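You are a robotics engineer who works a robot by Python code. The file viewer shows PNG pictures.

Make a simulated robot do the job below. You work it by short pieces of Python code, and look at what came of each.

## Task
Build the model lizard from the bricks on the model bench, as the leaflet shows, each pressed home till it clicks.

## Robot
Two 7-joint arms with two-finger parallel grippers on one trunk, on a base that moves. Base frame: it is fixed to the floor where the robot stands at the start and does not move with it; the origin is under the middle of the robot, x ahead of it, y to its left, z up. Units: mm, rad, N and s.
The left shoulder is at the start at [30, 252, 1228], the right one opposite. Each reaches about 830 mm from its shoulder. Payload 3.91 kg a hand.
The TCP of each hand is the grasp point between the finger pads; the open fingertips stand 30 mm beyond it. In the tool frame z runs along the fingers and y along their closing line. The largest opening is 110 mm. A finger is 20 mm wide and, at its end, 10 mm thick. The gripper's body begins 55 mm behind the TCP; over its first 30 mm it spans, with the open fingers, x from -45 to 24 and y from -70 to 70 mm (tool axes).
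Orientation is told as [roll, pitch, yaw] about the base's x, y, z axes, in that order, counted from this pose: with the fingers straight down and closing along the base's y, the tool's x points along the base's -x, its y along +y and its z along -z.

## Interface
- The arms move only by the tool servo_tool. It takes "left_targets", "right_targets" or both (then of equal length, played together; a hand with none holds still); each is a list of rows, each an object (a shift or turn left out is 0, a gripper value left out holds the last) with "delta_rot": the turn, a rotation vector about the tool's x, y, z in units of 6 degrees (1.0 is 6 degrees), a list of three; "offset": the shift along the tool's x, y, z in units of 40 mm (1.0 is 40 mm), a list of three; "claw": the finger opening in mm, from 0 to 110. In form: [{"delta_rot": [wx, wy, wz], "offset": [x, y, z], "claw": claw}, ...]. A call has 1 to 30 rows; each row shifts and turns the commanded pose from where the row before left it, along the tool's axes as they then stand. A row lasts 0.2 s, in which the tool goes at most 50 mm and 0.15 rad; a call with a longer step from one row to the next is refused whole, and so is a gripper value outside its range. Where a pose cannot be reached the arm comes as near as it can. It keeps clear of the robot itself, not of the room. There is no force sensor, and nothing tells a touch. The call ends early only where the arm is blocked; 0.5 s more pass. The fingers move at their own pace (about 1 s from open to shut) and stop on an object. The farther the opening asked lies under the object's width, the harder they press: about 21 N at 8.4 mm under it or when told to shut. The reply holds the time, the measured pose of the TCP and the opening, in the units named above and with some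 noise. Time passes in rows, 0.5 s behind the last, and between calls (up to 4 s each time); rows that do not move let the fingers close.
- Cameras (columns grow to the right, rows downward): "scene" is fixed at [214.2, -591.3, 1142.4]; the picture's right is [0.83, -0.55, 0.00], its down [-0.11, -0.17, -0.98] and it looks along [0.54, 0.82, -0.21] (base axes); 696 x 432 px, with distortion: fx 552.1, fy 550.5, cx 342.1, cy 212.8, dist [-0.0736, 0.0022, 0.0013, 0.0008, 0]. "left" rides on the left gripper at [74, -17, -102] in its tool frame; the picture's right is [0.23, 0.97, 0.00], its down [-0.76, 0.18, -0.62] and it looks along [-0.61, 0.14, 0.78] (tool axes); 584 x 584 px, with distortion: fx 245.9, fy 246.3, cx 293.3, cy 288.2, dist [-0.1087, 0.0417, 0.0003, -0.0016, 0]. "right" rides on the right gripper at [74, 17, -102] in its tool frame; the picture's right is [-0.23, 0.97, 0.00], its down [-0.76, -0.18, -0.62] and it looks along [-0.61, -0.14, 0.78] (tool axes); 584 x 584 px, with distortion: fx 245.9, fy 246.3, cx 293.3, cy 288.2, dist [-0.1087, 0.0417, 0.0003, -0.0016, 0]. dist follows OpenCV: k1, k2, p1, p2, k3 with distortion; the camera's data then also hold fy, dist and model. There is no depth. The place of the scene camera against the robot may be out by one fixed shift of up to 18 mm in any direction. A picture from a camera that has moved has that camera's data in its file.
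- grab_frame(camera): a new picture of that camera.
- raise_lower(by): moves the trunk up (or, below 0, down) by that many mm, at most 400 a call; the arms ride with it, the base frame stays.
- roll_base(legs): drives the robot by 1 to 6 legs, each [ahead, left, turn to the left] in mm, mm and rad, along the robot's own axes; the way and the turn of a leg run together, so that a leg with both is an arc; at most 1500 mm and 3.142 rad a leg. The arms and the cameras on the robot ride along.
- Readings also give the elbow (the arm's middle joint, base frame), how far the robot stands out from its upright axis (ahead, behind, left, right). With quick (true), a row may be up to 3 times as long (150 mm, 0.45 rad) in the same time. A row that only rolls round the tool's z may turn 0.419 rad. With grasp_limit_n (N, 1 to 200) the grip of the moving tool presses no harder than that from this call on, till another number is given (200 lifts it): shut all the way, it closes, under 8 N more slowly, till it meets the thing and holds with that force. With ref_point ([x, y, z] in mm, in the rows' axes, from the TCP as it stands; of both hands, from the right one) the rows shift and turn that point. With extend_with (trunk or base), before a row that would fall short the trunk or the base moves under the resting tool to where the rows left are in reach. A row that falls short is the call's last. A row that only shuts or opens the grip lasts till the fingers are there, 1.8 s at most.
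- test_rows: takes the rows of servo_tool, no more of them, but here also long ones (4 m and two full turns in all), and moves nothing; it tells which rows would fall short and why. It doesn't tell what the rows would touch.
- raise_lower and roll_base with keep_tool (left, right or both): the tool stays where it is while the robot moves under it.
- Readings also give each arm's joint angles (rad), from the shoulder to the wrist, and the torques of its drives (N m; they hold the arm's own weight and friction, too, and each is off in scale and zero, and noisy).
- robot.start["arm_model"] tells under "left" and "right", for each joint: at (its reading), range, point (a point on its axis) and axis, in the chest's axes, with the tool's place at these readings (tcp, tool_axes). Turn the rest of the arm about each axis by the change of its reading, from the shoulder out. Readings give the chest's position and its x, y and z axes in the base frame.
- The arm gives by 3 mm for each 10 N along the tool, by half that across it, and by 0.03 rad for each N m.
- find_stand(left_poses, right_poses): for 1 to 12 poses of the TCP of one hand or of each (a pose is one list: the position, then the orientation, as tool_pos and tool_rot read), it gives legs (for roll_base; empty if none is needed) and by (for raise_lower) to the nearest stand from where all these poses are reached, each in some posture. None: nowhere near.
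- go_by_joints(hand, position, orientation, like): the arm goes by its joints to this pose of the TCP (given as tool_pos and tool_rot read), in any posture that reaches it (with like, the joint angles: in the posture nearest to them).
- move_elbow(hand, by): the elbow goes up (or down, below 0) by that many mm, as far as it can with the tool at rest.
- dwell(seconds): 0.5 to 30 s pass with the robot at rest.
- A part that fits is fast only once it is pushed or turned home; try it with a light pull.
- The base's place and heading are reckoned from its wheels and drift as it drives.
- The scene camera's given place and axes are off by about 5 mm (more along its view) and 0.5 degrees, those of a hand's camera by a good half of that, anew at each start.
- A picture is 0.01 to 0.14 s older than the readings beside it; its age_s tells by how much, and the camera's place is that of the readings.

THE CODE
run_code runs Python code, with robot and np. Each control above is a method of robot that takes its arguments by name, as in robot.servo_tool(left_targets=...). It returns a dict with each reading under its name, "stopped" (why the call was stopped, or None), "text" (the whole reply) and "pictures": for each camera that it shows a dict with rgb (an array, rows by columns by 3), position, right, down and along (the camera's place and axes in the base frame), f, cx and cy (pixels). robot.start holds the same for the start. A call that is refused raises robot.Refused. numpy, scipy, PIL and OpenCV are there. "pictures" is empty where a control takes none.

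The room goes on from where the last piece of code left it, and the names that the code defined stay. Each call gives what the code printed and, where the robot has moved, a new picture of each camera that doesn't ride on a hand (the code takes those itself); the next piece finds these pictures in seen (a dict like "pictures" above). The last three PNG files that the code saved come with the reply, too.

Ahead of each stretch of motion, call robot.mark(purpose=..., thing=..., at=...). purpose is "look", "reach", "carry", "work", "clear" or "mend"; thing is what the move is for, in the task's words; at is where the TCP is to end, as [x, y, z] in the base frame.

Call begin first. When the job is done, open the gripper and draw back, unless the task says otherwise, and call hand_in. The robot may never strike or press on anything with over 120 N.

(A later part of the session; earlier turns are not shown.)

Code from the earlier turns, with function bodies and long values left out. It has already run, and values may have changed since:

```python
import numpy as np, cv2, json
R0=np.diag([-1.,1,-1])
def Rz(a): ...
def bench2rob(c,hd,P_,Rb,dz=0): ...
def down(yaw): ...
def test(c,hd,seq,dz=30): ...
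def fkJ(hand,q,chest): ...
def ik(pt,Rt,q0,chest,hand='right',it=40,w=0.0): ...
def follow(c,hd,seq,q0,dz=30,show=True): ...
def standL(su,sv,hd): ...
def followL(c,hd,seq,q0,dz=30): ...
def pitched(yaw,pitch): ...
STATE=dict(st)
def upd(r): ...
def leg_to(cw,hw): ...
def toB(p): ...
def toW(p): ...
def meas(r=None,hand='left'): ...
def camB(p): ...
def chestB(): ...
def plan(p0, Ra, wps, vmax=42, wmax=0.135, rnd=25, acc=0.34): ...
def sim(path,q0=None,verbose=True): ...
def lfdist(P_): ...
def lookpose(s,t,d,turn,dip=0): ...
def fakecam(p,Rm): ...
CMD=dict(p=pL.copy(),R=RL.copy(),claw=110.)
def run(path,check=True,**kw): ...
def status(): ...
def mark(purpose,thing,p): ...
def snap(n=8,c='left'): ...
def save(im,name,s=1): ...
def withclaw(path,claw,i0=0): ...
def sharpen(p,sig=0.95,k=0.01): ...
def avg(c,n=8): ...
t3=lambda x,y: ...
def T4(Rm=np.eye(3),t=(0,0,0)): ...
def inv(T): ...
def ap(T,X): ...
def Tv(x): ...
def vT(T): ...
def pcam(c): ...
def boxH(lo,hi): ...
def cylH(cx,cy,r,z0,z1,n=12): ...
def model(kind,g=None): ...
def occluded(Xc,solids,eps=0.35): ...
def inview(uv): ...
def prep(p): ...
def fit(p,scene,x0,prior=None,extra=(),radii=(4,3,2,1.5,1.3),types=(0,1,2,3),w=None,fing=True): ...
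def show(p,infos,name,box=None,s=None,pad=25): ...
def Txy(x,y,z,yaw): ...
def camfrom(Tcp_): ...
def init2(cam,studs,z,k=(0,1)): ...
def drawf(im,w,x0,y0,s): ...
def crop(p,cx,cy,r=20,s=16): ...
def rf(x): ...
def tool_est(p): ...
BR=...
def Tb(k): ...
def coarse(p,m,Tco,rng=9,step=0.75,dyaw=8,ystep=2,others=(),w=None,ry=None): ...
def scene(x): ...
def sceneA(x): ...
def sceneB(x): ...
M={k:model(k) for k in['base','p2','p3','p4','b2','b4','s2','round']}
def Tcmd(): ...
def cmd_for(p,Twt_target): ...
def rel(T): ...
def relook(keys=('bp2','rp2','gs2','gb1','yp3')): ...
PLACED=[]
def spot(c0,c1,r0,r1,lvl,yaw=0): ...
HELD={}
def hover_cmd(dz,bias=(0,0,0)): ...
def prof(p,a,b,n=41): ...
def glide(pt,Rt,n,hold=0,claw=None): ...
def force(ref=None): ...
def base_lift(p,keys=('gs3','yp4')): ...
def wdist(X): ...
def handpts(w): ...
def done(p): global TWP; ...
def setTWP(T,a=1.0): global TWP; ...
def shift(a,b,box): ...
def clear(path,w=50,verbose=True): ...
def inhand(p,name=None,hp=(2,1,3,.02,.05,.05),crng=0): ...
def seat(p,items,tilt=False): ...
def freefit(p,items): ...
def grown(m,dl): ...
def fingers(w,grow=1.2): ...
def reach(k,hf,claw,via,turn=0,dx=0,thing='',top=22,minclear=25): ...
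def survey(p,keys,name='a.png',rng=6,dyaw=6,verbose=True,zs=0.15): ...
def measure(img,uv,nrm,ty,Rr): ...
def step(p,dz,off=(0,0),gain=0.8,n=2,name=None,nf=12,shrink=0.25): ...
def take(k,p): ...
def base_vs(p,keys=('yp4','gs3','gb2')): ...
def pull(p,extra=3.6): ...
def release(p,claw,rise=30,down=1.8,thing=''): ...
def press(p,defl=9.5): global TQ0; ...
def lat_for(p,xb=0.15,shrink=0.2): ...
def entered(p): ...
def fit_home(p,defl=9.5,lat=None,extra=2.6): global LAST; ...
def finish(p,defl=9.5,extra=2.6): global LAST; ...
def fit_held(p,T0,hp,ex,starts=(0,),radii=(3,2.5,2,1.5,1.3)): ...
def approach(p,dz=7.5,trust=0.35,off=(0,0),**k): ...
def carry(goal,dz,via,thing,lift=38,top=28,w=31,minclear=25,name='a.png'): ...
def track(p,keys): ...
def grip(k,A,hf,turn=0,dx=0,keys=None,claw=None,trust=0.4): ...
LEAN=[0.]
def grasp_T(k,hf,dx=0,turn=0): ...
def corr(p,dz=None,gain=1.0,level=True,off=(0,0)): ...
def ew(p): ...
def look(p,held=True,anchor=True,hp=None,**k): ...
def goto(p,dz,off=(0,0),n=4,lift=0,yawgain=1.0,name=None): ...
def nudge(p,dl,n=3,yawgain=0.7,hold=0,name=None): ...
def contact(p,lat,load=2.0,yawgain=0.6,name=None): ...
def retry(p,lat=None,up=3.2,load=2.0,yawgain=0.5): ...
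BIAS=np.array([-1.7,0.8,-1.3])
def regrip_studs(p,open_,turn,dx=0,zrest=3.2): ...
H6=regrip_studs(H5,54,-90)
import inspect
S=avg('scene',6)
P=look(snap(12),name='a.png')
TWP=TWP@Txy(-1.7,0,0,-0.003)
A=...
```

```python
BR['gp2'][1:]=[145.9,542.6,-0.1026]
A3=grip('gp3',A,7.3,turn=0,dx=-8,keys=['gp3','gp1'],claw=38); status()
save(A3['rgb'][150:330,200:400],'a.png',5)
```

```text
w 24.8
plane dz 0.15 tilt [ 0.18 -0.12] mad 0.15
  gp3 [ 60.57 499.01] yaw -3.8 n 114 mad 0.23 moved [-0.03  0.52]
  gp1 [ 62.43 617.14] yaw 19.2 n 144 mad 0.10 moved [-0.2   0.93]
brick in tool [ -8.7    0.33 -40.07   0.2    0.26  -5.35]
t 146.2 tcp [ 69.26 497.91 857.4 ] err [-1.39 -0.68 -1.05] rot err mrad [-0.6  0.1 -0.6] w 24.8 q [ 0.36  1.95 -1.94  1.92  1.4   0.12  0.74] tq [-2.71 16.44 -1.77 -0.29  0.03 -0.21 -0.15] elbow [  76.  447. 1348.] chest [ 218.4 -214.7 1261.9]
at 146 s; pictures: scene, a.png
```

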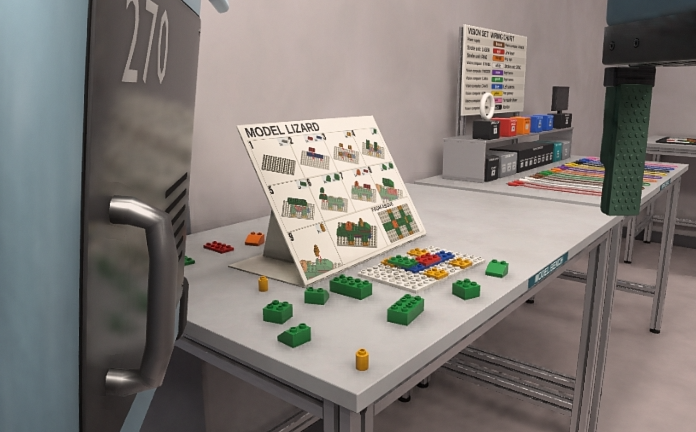

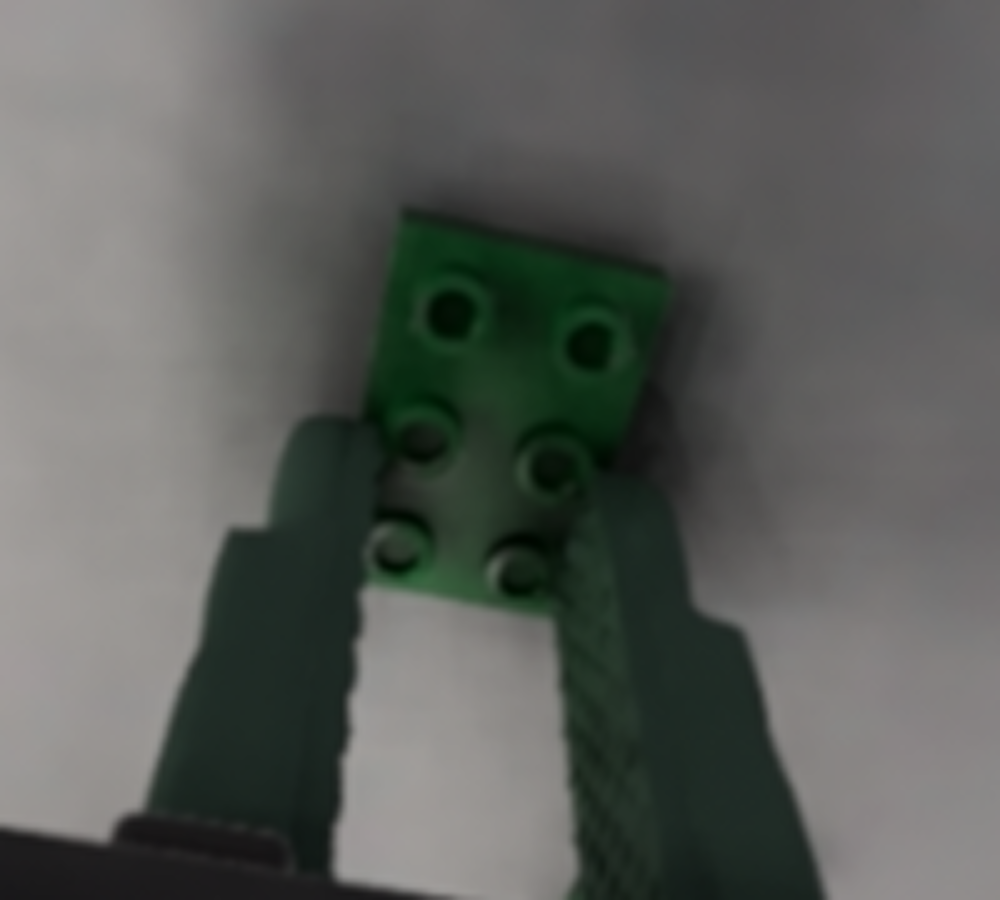

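```python
P=carry(spot(4,5,1,3,1,-90),13,[((90,400,895),down(-4)),((105,250,897),down(-4)),((205,140,899),down(-35))],'green 2x3 plate',w=25)
print(ew(P)); status()
```

```text
rows 25 hand clear 42 arm clear 50 wall 152 ik err 0 margin 0.13 q [ 1.18  1.24 -1.45  1.34  1.49 -1.17 -0.77]
base n 1305 mad 0.16 | tool [79.98 34.31 59.47] | vis-cmd [-1.23  3.77 -1.31] | base by readings [-2.16 -1.93  0.06  1.71  2.04 -1.63]
held n 104 mad 0.32 grow -0.03 w 24.8 slip [-0.03 -0.02 -0.01  0.14 -0.72 -0.29] 
   BRICK vs GOAL [-2.78  0.34 12.94  3.47 -6.98  3.6 ]
[0.54 2.75]
t 151.9 tcp [377.17 137.85 883.  ] err [-2.49  2.61 -1.57] rot err mrad [-3.8 -1.   1.7] w 24.8 q [ 1.15  1.26 -1.42  1.36  1.48 -1.17 -0.75] tq [10.7   8.02  6.68  0.65 -0.08 -0.16 -0.1 ] elbow [ 174.  337. 1193.] chest [ 219.5 -214.9 1261.9]
at 152 s; pictures: scene, a.png
```

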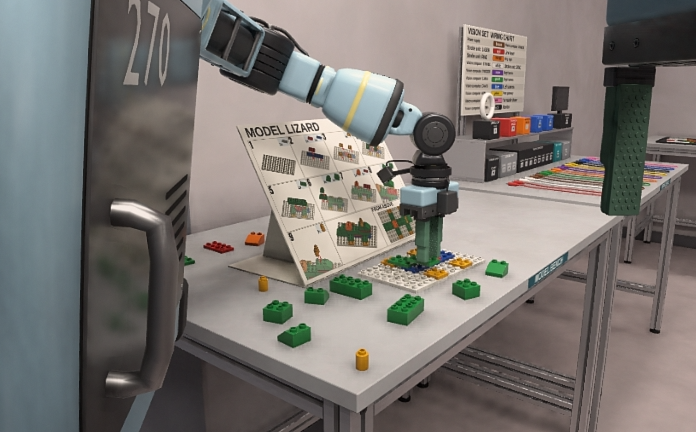

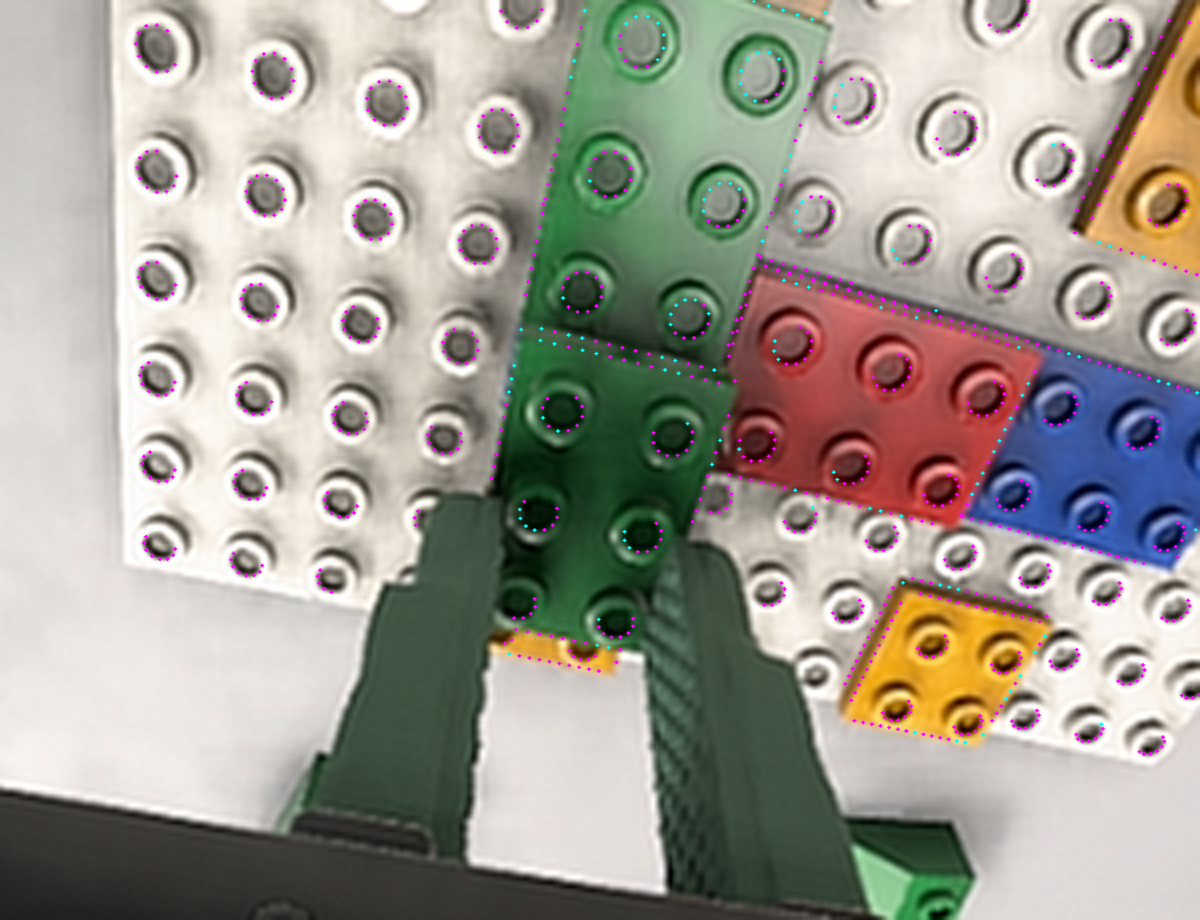

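```python
P=nudge(P,[-1.4,-1.4,-5.5],4); status()
```

```text
cmd [-1.4 -1.4 -5.5] -> offset u,v [-0.87  0.15] z 7.88 rot [-2.62 -1.84 -6.48] vis-cmd [-1.17  2.43 -0.89]
t 152.9 tcp [375.21 135.01 878.1 ] err [-3.07  1.27 -0.95] rot err mrad [ 0.9  3.4 -3.8] w 24.8 q [ 1.14  1.25 -1.42  1.36  1.48 -1.17 -0.76] tq [10.97  8.69  6.53  0.82 -0.03 -0.12 -0.09] elbow [ 175.  334. 1190.] chest [ 219.5 -215.  1261.9]
at 153 s; pictures: scene
```

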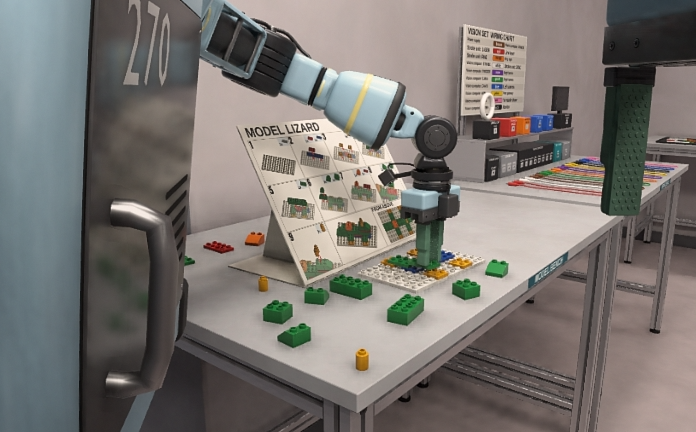

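```python
P=nudge(P,[0.45,-0.2,-2.8],3); status()
```

```text
cmd [ 0.45 -0.2  -2.8 ] -> offset u,v [ 0.18 -0.76] z 4.74 rot [-1.89 -0.21  3.97] vis-cmd [-0.48  1.72 -1.24]
t 153.8 tcp [377.54 133.12 875.2 ] err [-1.18 -0.41 -1.05] rot err mrad [-0.5  2.6 -1.3] w 24.8 q [ 1.14  1.24 -1.42  1.34  1.48 -1.17 -0.75] tq [11.73  8.25  6.52  0.37 -0.04 -0.25 -0.14] elbow [ 178.  332. 1187.] chest [ 219.4 -214.9 1261.9]
at 154 s; pictures: scene
```

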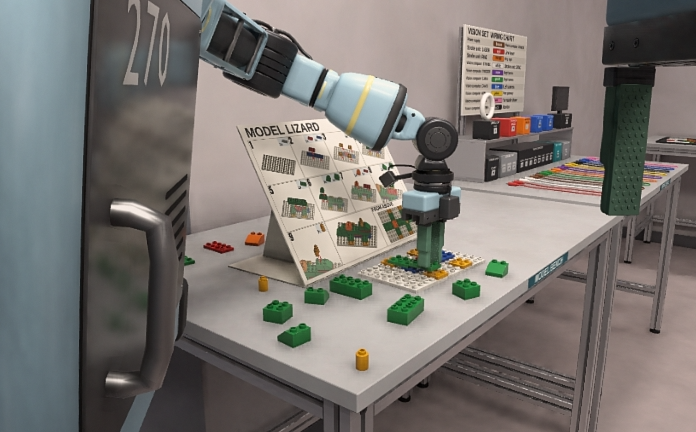

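```python
ok=fit_home(P,9.5,lat=np.array([-0.1,0.8])); P=LAST; print(ok)
show(P,[P['inf']],'a.png',box=(150,110,450,340),s=4)
```

```text
lateral [-0.1  0.8]
contact: lat [-0.1  0.8] -> offset u,v [ 0.07 -0.36] z 2.87 rot [0.5  0.93 0.25] vis-cmd [-0.59  1.28  0.61]
press: tool [79.68 31.   45.93] dropped 3.39 vis-cmd [-0.69  1.41  8.98] F 21.8 w 24.6 brick [ 0.37  0.15 -0.54  4.28 -1.87 -0.71]
  seat gp3 dz 0.22 tilt [-0. -0.] sd 0.09 n 84 mad 0.30
pull: hand moved against base [-0.09 -0.06 -0.41] base by readings [-2.85 -1.72  1.64  1.17  6.91 -1.03] brick [ 0.15  0.07 -0.35  2.39  1.15 -0.39] F -0.7
True
at 157 s; pictures: scene, a.png
```

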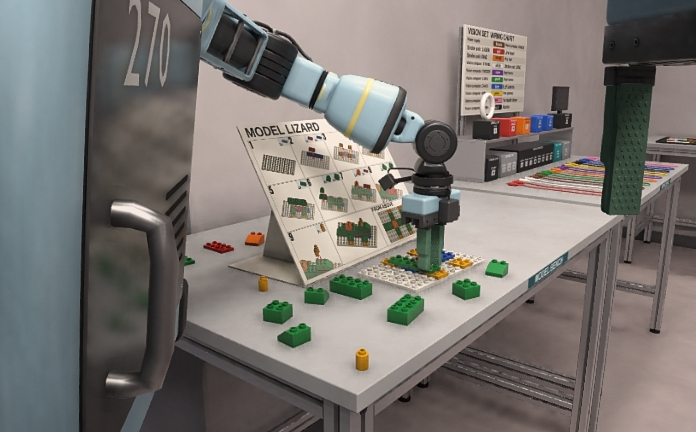

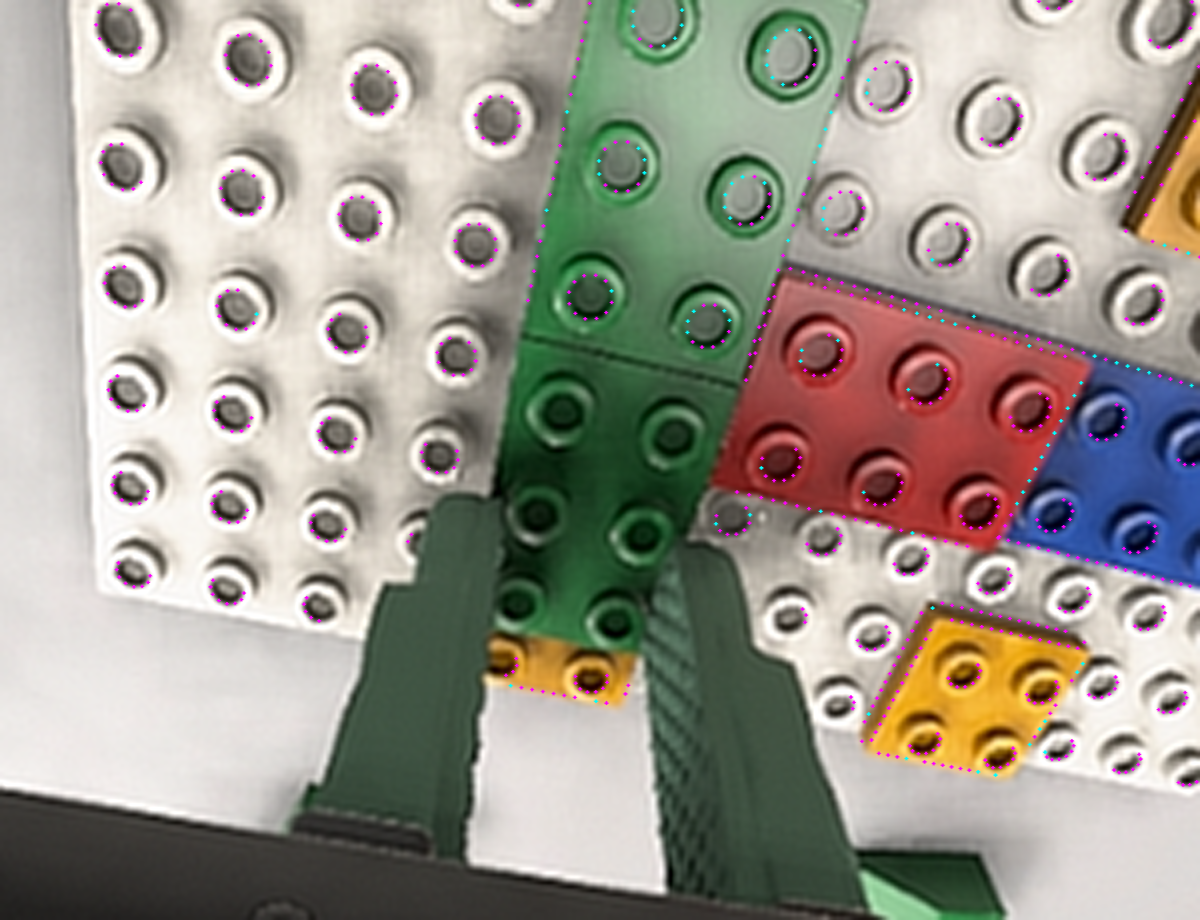

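```python
seat(P,[('gp3','p3',HELD['goal'])])
def carry(goal,dz,via,thing,lift=38,top=28,w=31,minclear=25,name='a.png',adj=(0,0,0)):
    HELD['goal']=goal; HELD['thing']=thing; hp_,hR=hover_cmd(dz,bias=-BIAS+np.array(adj,float))
    wps=([(CMD['p']+[0,0,lift],CMD['R'])] if lift else [])+[(np.array(v[0],float),v[1] if len(v)>1 else hR) for v in via]+[(hp_+[0,0,top],hR),(hp_+[0,0,top-6],hR)]
    path=plan(CMD['p'],CMD['R'],wps,rnd=20)+[(hp_+[0,0,(top-6)*f],hR,None) for f in(0.62,0.32,0.11,0)]
    if clear(path,w)<minclear: raise RuntimeError('too near')
    mark('carry',thing,hp_+BIAS-[0,0,dz]); run(path); p=look(snap(12),starts=(0,1),name=name,rng=4.5); print('offset u,v',ew(p)); status(); return p
release(P,36,down=1.2,thing='green 2x3 plate')
A=reach('gp2',18,42,[(CMD['p']+[0,0,30],CMD['R']),((205,140,899),down(-35)),((105,250,897),down(-6)),((105,430,893),down(-6))],turn=0,dx=-8,thing='green 2x3 plate')
inf=survey(A,['gp2','gp1'],name='a.png')
save(A['rgb'],'b.png',2)
```

```text
seat gp3 dz 0.27 tilt [-0. -0.] sd 0.09 n 84 mad 0.31
rows 22 hand clear 38 arm clear 32 wall 109 ik err 0 margin 0.13 q [ 1.04  2.05 -2.15  1.61  2.16 -0.46 -0.25]
t 162.7 tcp [155.4  540.23 868.2 ] err [-0.15 -0.75 -0.6 ] rot err mrad [-0.2 -2.  -0.3] w 41.7 q [ 1.09  2.07 -2.16  1.61  2.09 -0.48 -0.2 ] tq [-5.04 11.28  2.74 -1.69 -0.04 -0.07 -0.06] elbow [   2.  501. 1320.] chest [ 218.4 -214.6 1261.7]
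plane dz 0.27 tilt [0.29 0.08] mad 0.18
  gp2 [145.22 543.47] yaw -5.9 n 148 mad 0.22 moved [-0.68  0.87]
  gp1 [ 61.61 617.37] yaw 19.1 n 129 mad 0.17 moved [-0.82  0.23]
at 163 s; pictures: scene, a.png, b.png
```

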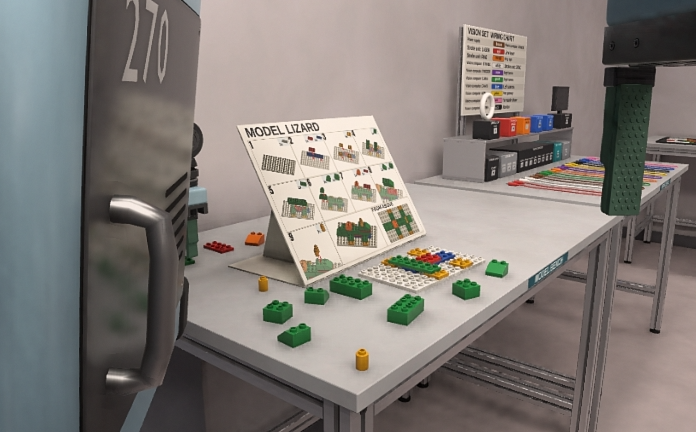

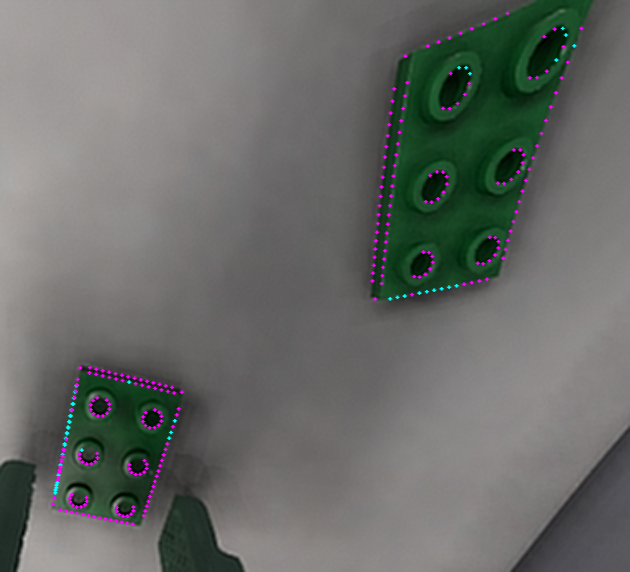

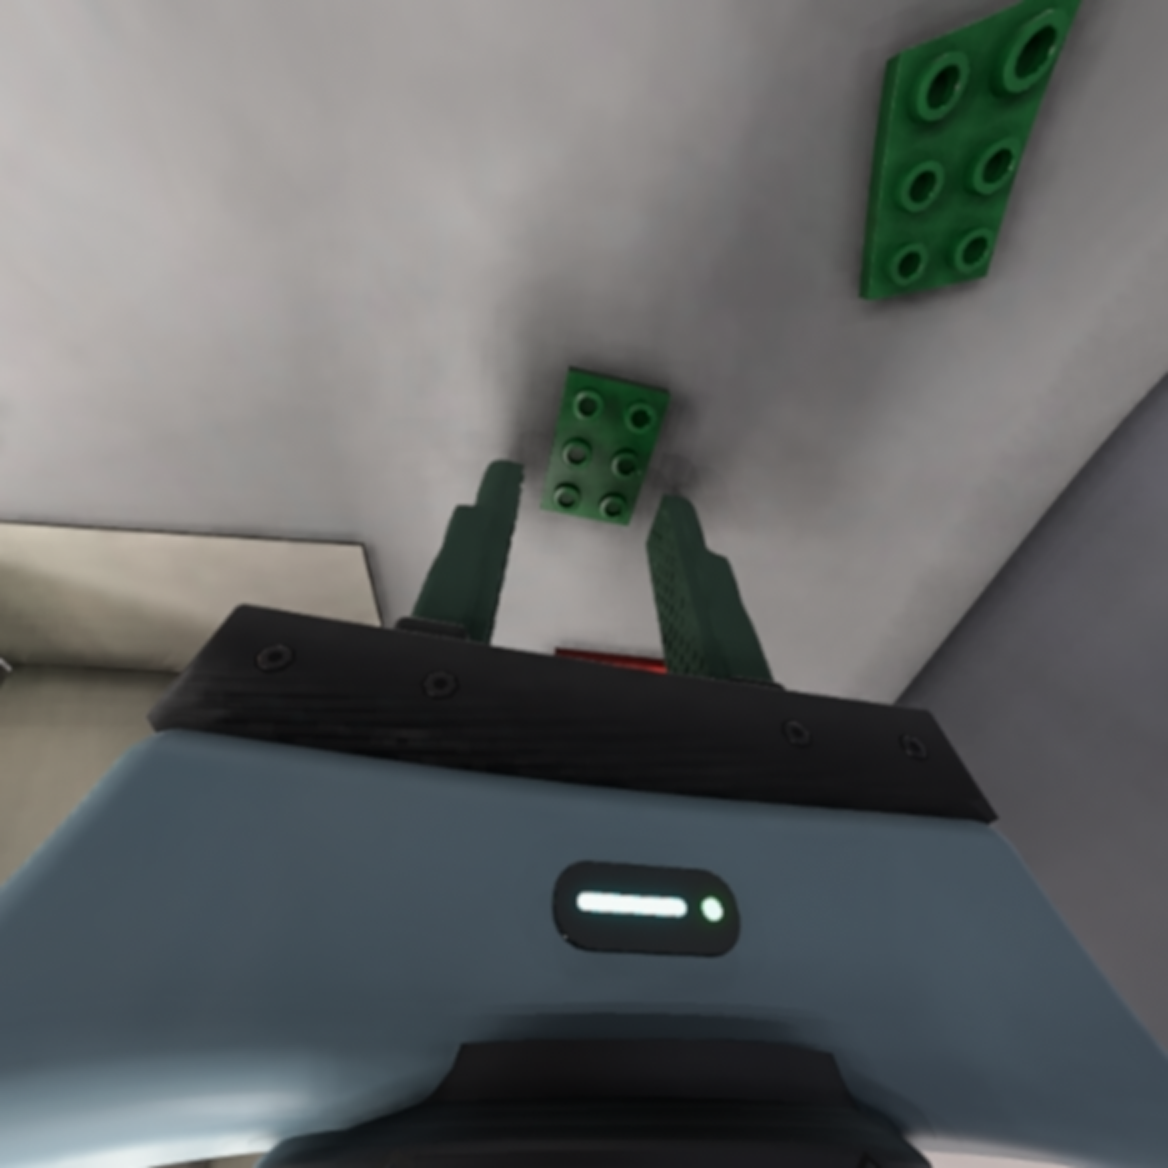

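```python
A3=grip('gp2',A,7.3,turn=0,dx=-8,keys=['gp2','gp1'],claw=36); status()
save(A3['rgb'][150:330,200:400],'a.png',4)
```

```text
w 31.1
plane dz 0.18 tilt [0.18 0.17] mad 0.21
  gp2 [145.25 544.61] yaw -6.1 n 119 mad 0.22 moved [0.03 1.15]
  gp1 [ 61.57 617.13] yaw 19.1 n 129 mad 0.21 moved [-0.04 -0.24]
brick in tool [ -8.32   0.24 -38.16   0.75   2.12  -3.05]
t 164.2 tcp [153.85 542.61 855.2 ] err [-0.26  0.25 -2.63] rot err mrad [-1.  -4.5  0.6] w 31.1 q [ 1.14  2.04 -2.22  1.58  2.11 -0.47 -0.23] tq [-4.9   9.63  2.45 -1.88  0.   -0.19 -0.11] elbow [   4.  501. 1313.] chest [ 218.3 -214.6 1261.7]
at 164 s; pictures: scene, a.png
```

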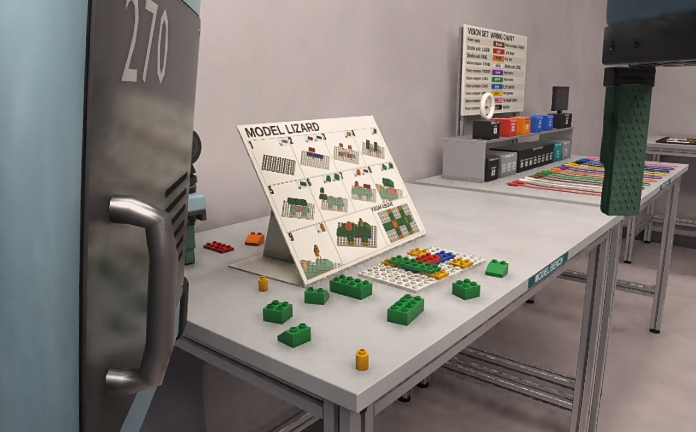

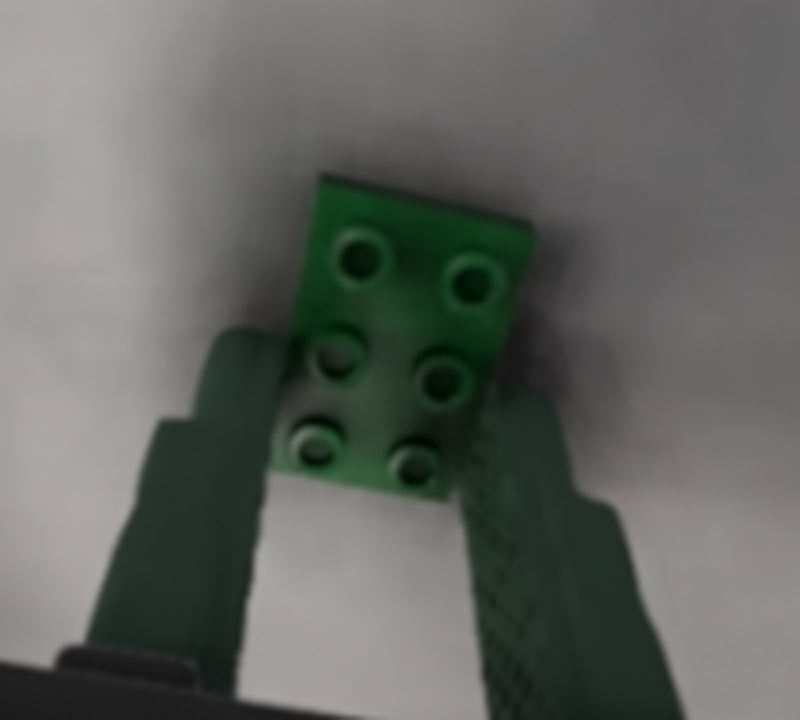

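```python
c=CMD['p'].copy(); R_=CMD['R']; mark('mend','green 2x3 plate',c+BIAS+[0,0,1.0])
run([(c,R_,35),(c+[0,0,1.9],R_,35),(c+[0,0,1.9],R_,35),(c+[0,0,1.9],R_,0)]); print(STATE['left_gripper_width'])
A3=snap(12); survey(A3,['gp2','gp1'],rng=3,dyaw=3,name=None); take('gp2',A3); print('brick in tool',rel(T4(R0)@HELD['T'])); status()
save(A3['rgb'][150:330,200:400],'a.png',4)
```

```text
24.5
plane dz 0.08 tilt [0.08 0.04] mad 0.14
  gp2 [145.64 544.4 ] yaw -6.0 n 103 mad 0.15 moved [ 0.39 -0.21]
  gp1 [ 62.5  617.11] yaw 19.2 n 130 mad 0.12 moved [ 0.93 -0.02]
brick in tool [ -8.11   0.23 -40.04   1.34   2.6   -2.83]
t 165.7 tcp [153.02 543.93 858.2 ] err [-1.1   1.57 -1.53] rot err mrad [-1.  -4.5  0.6] w 24.5 q [ 1.13  2.05 -2.21  1.59  2.1  -0.47 -0.22] tq [-4.67 10.69  2.25 -1.77  0.01 -0.16 -0.13] elbow [   4.  502. 1316.] chest [ 218.3 -214.7 1261.7]
at 166 s; pictures: scene, a.png
```

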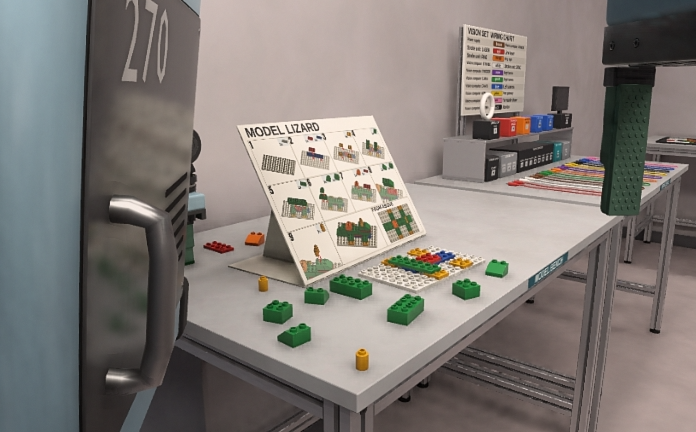

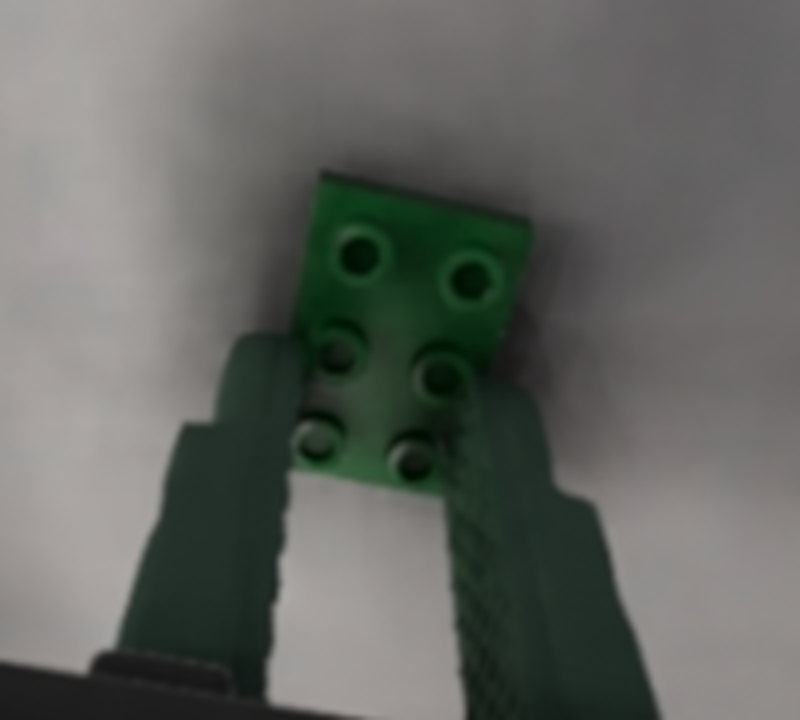

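```python
P=carry(spot(9,10,1,3,1,-90),12.5,[((105,430,895),down(-6)),((105,250,897),down(-6)),((205,140,899),down(-35))],'green 2x3 plate',w=25,adj=(-0.3,-0.6,0))
```

```text
rows 26 hand clear 39 arm clear 32 wall 108 ik err 0 margin 0.13 q [ 1.16  0.98 -1.21  0.78  1.44 -1.3  -1.11]
base n 1381 mad 0.19 | tool [159.72  34.45  58.24] | vis-cmd [-1.35  3.86 -2.03] | base by readings [-1.33 -2.28 -0.34 -0.69 -0.29 -1.03]
held n 116 mad 0.28 grow -0.00 w 24.7 slip [-0.01  0.01  0.   -0.06 -0.05 -0.8 ] 
   BRICK vs GOAL [-2.36 -0.11 11.75  0.1  -2.84 -2.  ]
offset u,v [0.06 2.36]
t 171.4 tcp [457.79 131.96 881.8 ] err [-1.53  2.41 -2.27] rot err mrad [-3.4 -0.1 -1.8] w 24.7 q [ 1.19  1.   -1.3   0.81  1.5  -1.26 -1.09] tq [14.07  7.89  5.03  1.12 -0.04 -0.14 -0.1 ] elbow [ 195.  260. 1170.] chest [ 218.7 -214.9 1261.3]
at 171 s; pictures: scene, a.png
```

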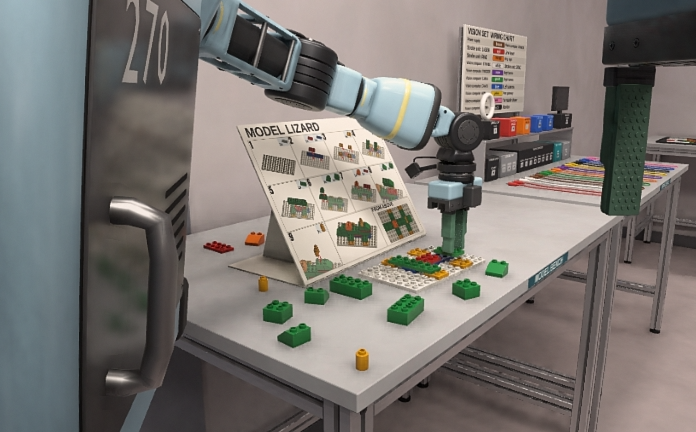

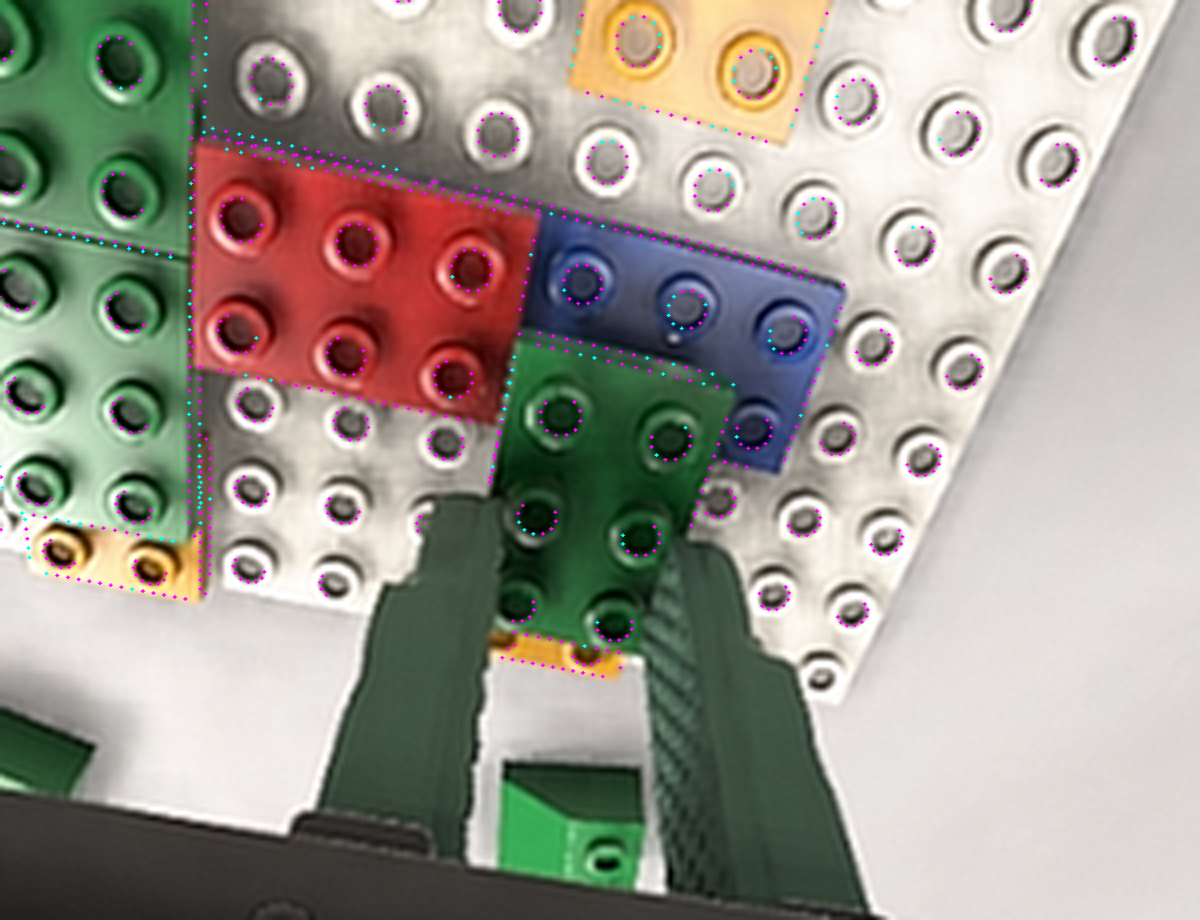

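```python
P=nudge(P,[0.35,-0.4,-7.0],6); status()
```

```text
cmd [ 0.35 -0.4  -7.  ] -> offset u,v [1.5  0.61] z 6.55 rot [ 0.59 -3.3  -2.4 ] vis-cmd [-0.32  2.57 -0.21]
t 172.9 tcp [458.23 129.72 876.7 ] err [-1.45  0.62 -0.36] rot err mrad [-4.6 -0.1 -3.2] w 24.7 q [ 1.18  0.98 -1.3   0.77  1.5  -1.26 -1.11] tq [13.86  7.56  4.67  0.7  -0.08 -0.11 -0.1 ] elbow [ 192.  254. 1162.] chest [ 218.8 -214.9 1261.3]
at 173 s; pictures: scene
```

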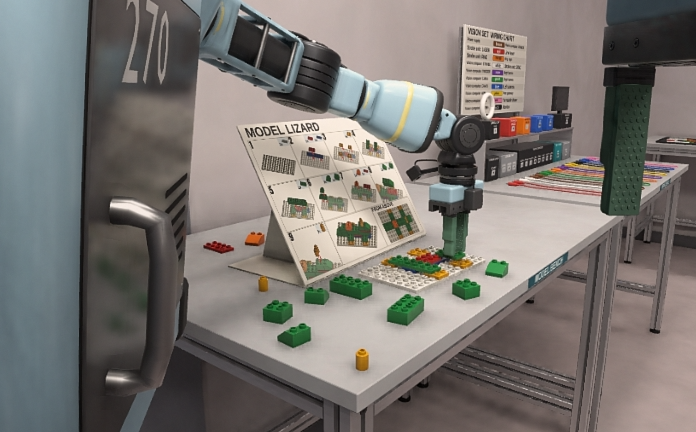

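```python
P=nudge(P,[-0.8,-0.1,-1.0],3); status()
```

```text
cmd [-0.8 -0.1 -1. ] -> offset u,v [0.49 0.35] z 4.50 rot [ 1.39 -3.57 -2.84] vis-cmd [-0.54  2.47 -1.25]
t 173.6 tcp [457.67 128.96 876.2 ] err [-1.23  0.01  0.15] rot err mrad [-6.  -0.3 -4.9] w 24.7 q [ 1.18  0.98 -1.3   0.78  1.5  -1.25 -1.1 ] tq [14.54  7.33  4.84  0.51 -0.02 -0.18 -0.1 ] elbow [ 191.  253. 1163.] chest [ 218.7 -214.8 1261.3]
at 174 s; pictures: scene
```

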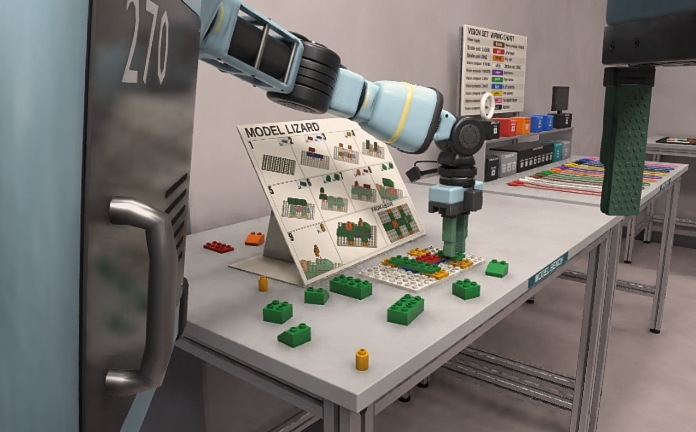

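```python
ok=fit_home(P,9.5,lat=np.array([-0.45,-0.35])); P=LAST; print(ok)
show(P,[P['inf']],'a.png',box=(150,110,450,340),s=4)
```

```text
lateral [-0.45 -0.35]
contact: lat [-0.45 -0.35] -> offset u,v [-0.05 -0.03] z 3.53 rot [8.34 4.06 4.08] vis-cmd [-0.91  2.22  1.21]
NOT ENTERED
False
at 175 s; pictures: scene, a.png
```

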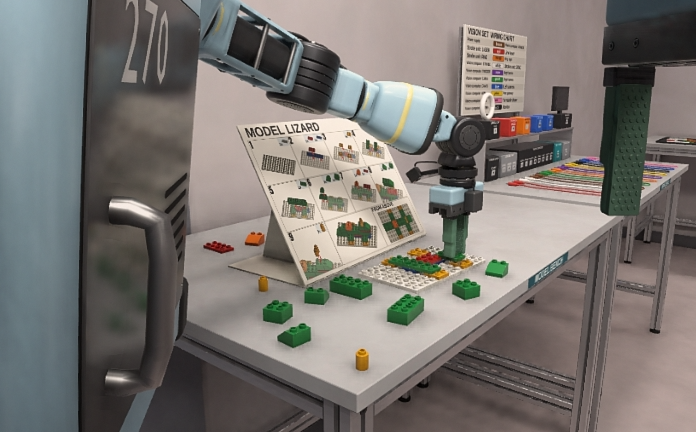

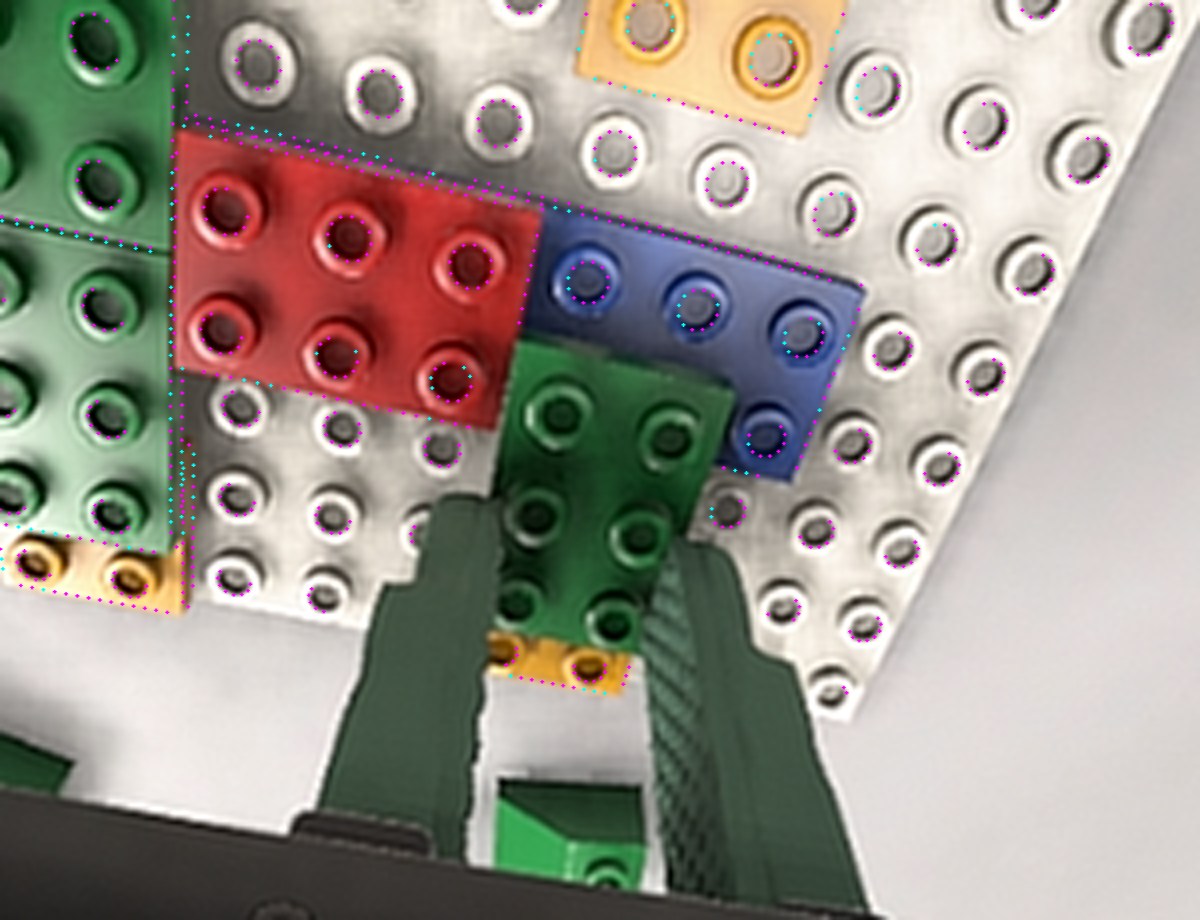

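```python
P=nudge(P,[0,-0.3,-3.0],2,yawgain=0.5); status()
```

```text
cmd [ 0.  -0.3 -3. ] -> offset u,v [-0.01 -0.  ] z 2.83 rot [3.2  1.26 1.47] vis-cmd [-0.81  2.59  3.53]
t 175.2 tcp [455.87 128.59 873.1 ] err [-2.69  0.29  3.55] rot err mrad [ 1.2 -2.7  2.5] w 24.7 q [ 1.18  0.98 -1.3   0.77  1.49 -1.25 -1.1 ] tq [11.1   5.93  3.15  0.56  0.16 -0.07 -0.09] elbow [ 195.  252. 1162.] chest [ 217.6 -213.3 1261.7]
at 175 s; pictures: scene
```

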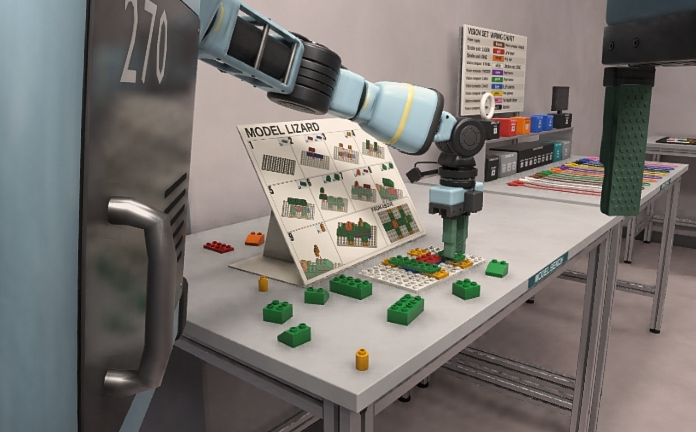

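```python
print(seat(P,[('gp2','p3',HELD['goal']@T4(t=[0,0,3.0]))]))
Tt,inf2,gr=fit_held(P,HELD['T0'],(0.06,0.06,2,0.002,0.02,0.002),[(M[k],P['Tcp']@T) for n,k,T in PLACED],(0,)); print(rel(inv(HELD['T0'])@Tt), rel(inv(HELD['goal'])@P['Tpt']@Tt))
save(P['rgb'][150:330,200:400],'a.png',5)
```

```text
seat gp2 dz -0.14 tilt [0. 0.] sd 0.07 n 107 mad 0.21
[np.float64(-0.1368220972597241)]
[-0.01  0.03  0.17 -0.07 -5.61 -2.07] [ 0.   -0.01  2.99  3.43 -4.28  1.31]
at 175 s; pictures: a.png
```

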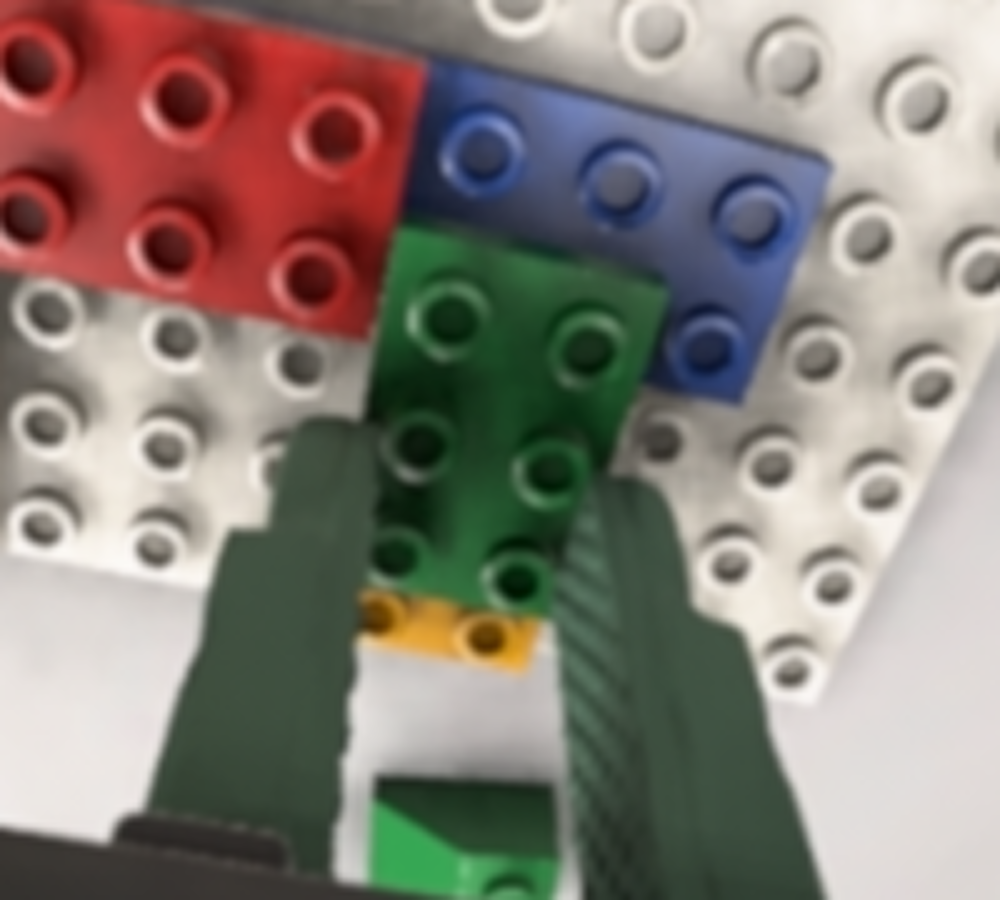

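```python
ok=finish(P,10.0,2.6); P=LAST; print(ok); status()
save(P['rgb'][150:330,200:400],'a.png',5)
```

```text
press: tool [159.86  31.85  45.95] dropped 3.32 vis-cmd [-0.64  2.51  9.5 ] F 14.2 w 24.9 brick [ 0.24  0.07 -0.48 -0.19  0.39  2.99]
  seat gp2 dz 0.27 tilt [0. 0.] sd 0.07 n 99 mad 0.23
pull: hand moved against base [-0.04 -0.02 -0.21] base by readings [-1.16 -2.84  2.13 -2.72 -4.55 -0.03] brick [ 0.1   0.03 -0.16 -0.3   1.19 -1.36] F -2.8
True
t 177.3 tcp [457.43 128.19 871.8 ] err [-1.14 -0.1  -0.55] rot err mrad [-5.1 -6.3  2.5] w 24.6 q [ 1.17  0.98 -1.29  0.78  1.49 -1.25 -1.09] tq [14.42  7.73  4.8   0.44  0.11 -0.2  -0.17] elbow [ 189.  254. 1163.] chest [ 218.7 -214.4 1261.7]
at 177 s; pictures: scene, a.png
```

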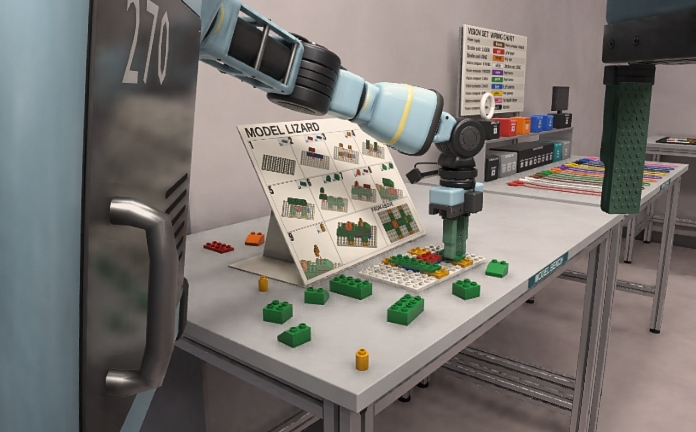

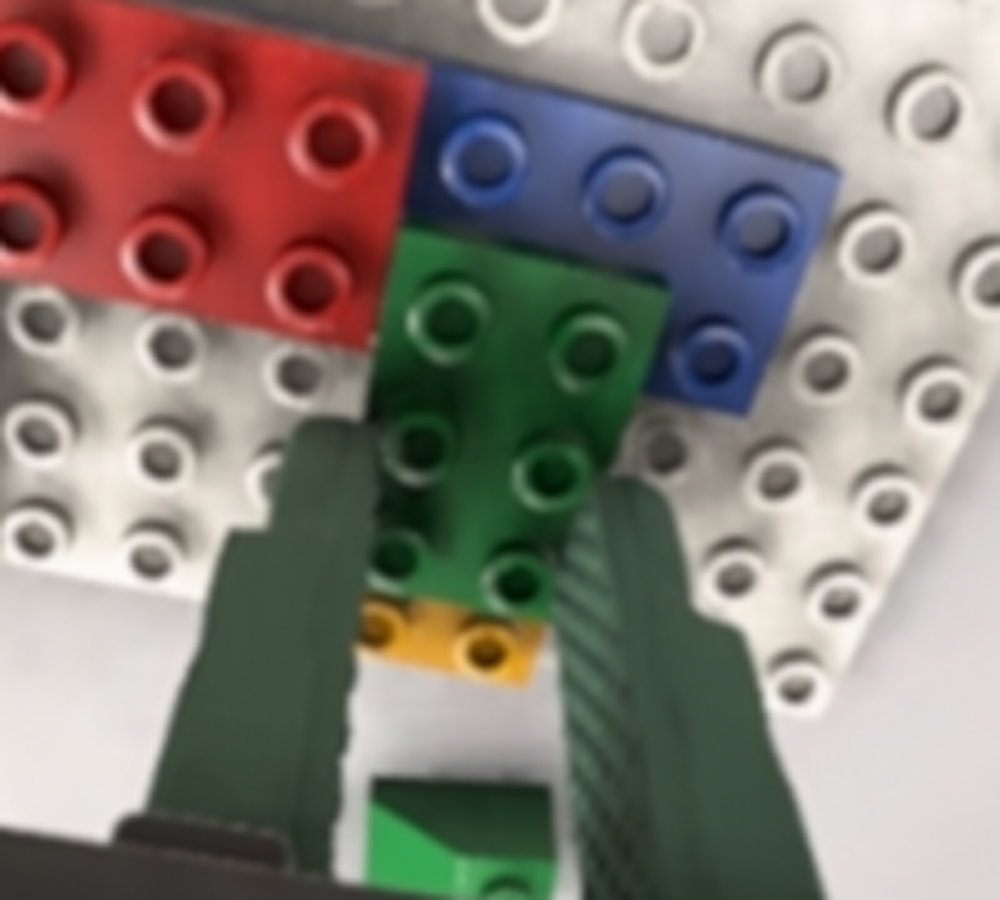

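```python
def grip(k,A,hf,turn=0,dx=0,keys=None,claw=None,trust=0.4,tol=(1.0,0.7)):
    gp,gR=cmd_for(A,grasp_T(k,hf,dx,turn)); dev=tool_est(A)[:3,3]-A['cmd']-BIAS; gp=gp+(1-trust)*dev*[1,1,0.6]; dz=CMD['p'][2]-gp[2]
    path=plan(CMD['p'],CMD['R'],[(gp+[0,0,dz*0.6],gR),(gp,gR)],vmax=10,rnd=4,acc=0.4)
    run(withclaw(path,claw)+[(gp,gR,claw)]); A2=snap(10); survey(A2,keys or [k],rng=3,dyaw=2,name=None,verbose=False)
    T=grasp_T(k,hf,dx,turn); d=T[:3,3]-A2['Twt'][:3,3]; print('before closing, off by',d)
    d=np.r_[d[:2]*0.7*(np.linalg.norm(d[:2])>tol[0]),0.8*d[2]*(abs(d[2])>tol[1])]
    run(([(gp+d,gR,claw)]*2 if d.any() else [])+[(gp+d,gR,0)]); print('w',STATE['left_gripper_width'])
    A3=snap(12); survey(A3,keys or [k],rng=4,dyaw=3,name=None); take(k,A3)
    print('brick in tool',rel(T4(Rz(np.radians(turn))@R0)@HELD['T'])); return A3
release(P,36,down=2.1,thing='green 2x3 plate')
A=reach('gp1',18,42,[(CMD['p']+[0,0,30],CMD['R']),((205,140,899),down(-35)),((105,250,897),down(-4)),((75,450,893),down(10))],turn=0,dx=8,thing='green 2x3 plate',minclear=20)
inf=survey(A,['gp1'],name='a.png')
save(A['rgb'],'b.png',2)
```

```text
rows 24 hand clear 39 arm clear 55 wall 27 ik err 0 margin 0.13 q [-0.04  1.79 -1.96  1.56  1.16  0.6   1.49]
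t 183.6 tcp [ 55.48 615.26 869.8 ] err [-1.16  1.57  1.  ] rot err mrad [-2.8 -4.2  2.5] w 41.6 q [ 0.04  1.8  -2.03  1.56  1.14  0.59  1.5 ] tq [-3.8  20.44 -5.54 -1.46  0.1  -0.21 -0.16] elbow [ 101.  440. 1309.] chest [ 219.2 -214.4 1261.4]
plane dz 0.04 tilt [ 0.07 -0.11] mad 0.16
  gp1 [ 61.93 617.36] yaw 19.0 n 136 mad 0.16 moved [-0.57  0.25]
at 184 s; pictures: scene, a.png, b.png
```

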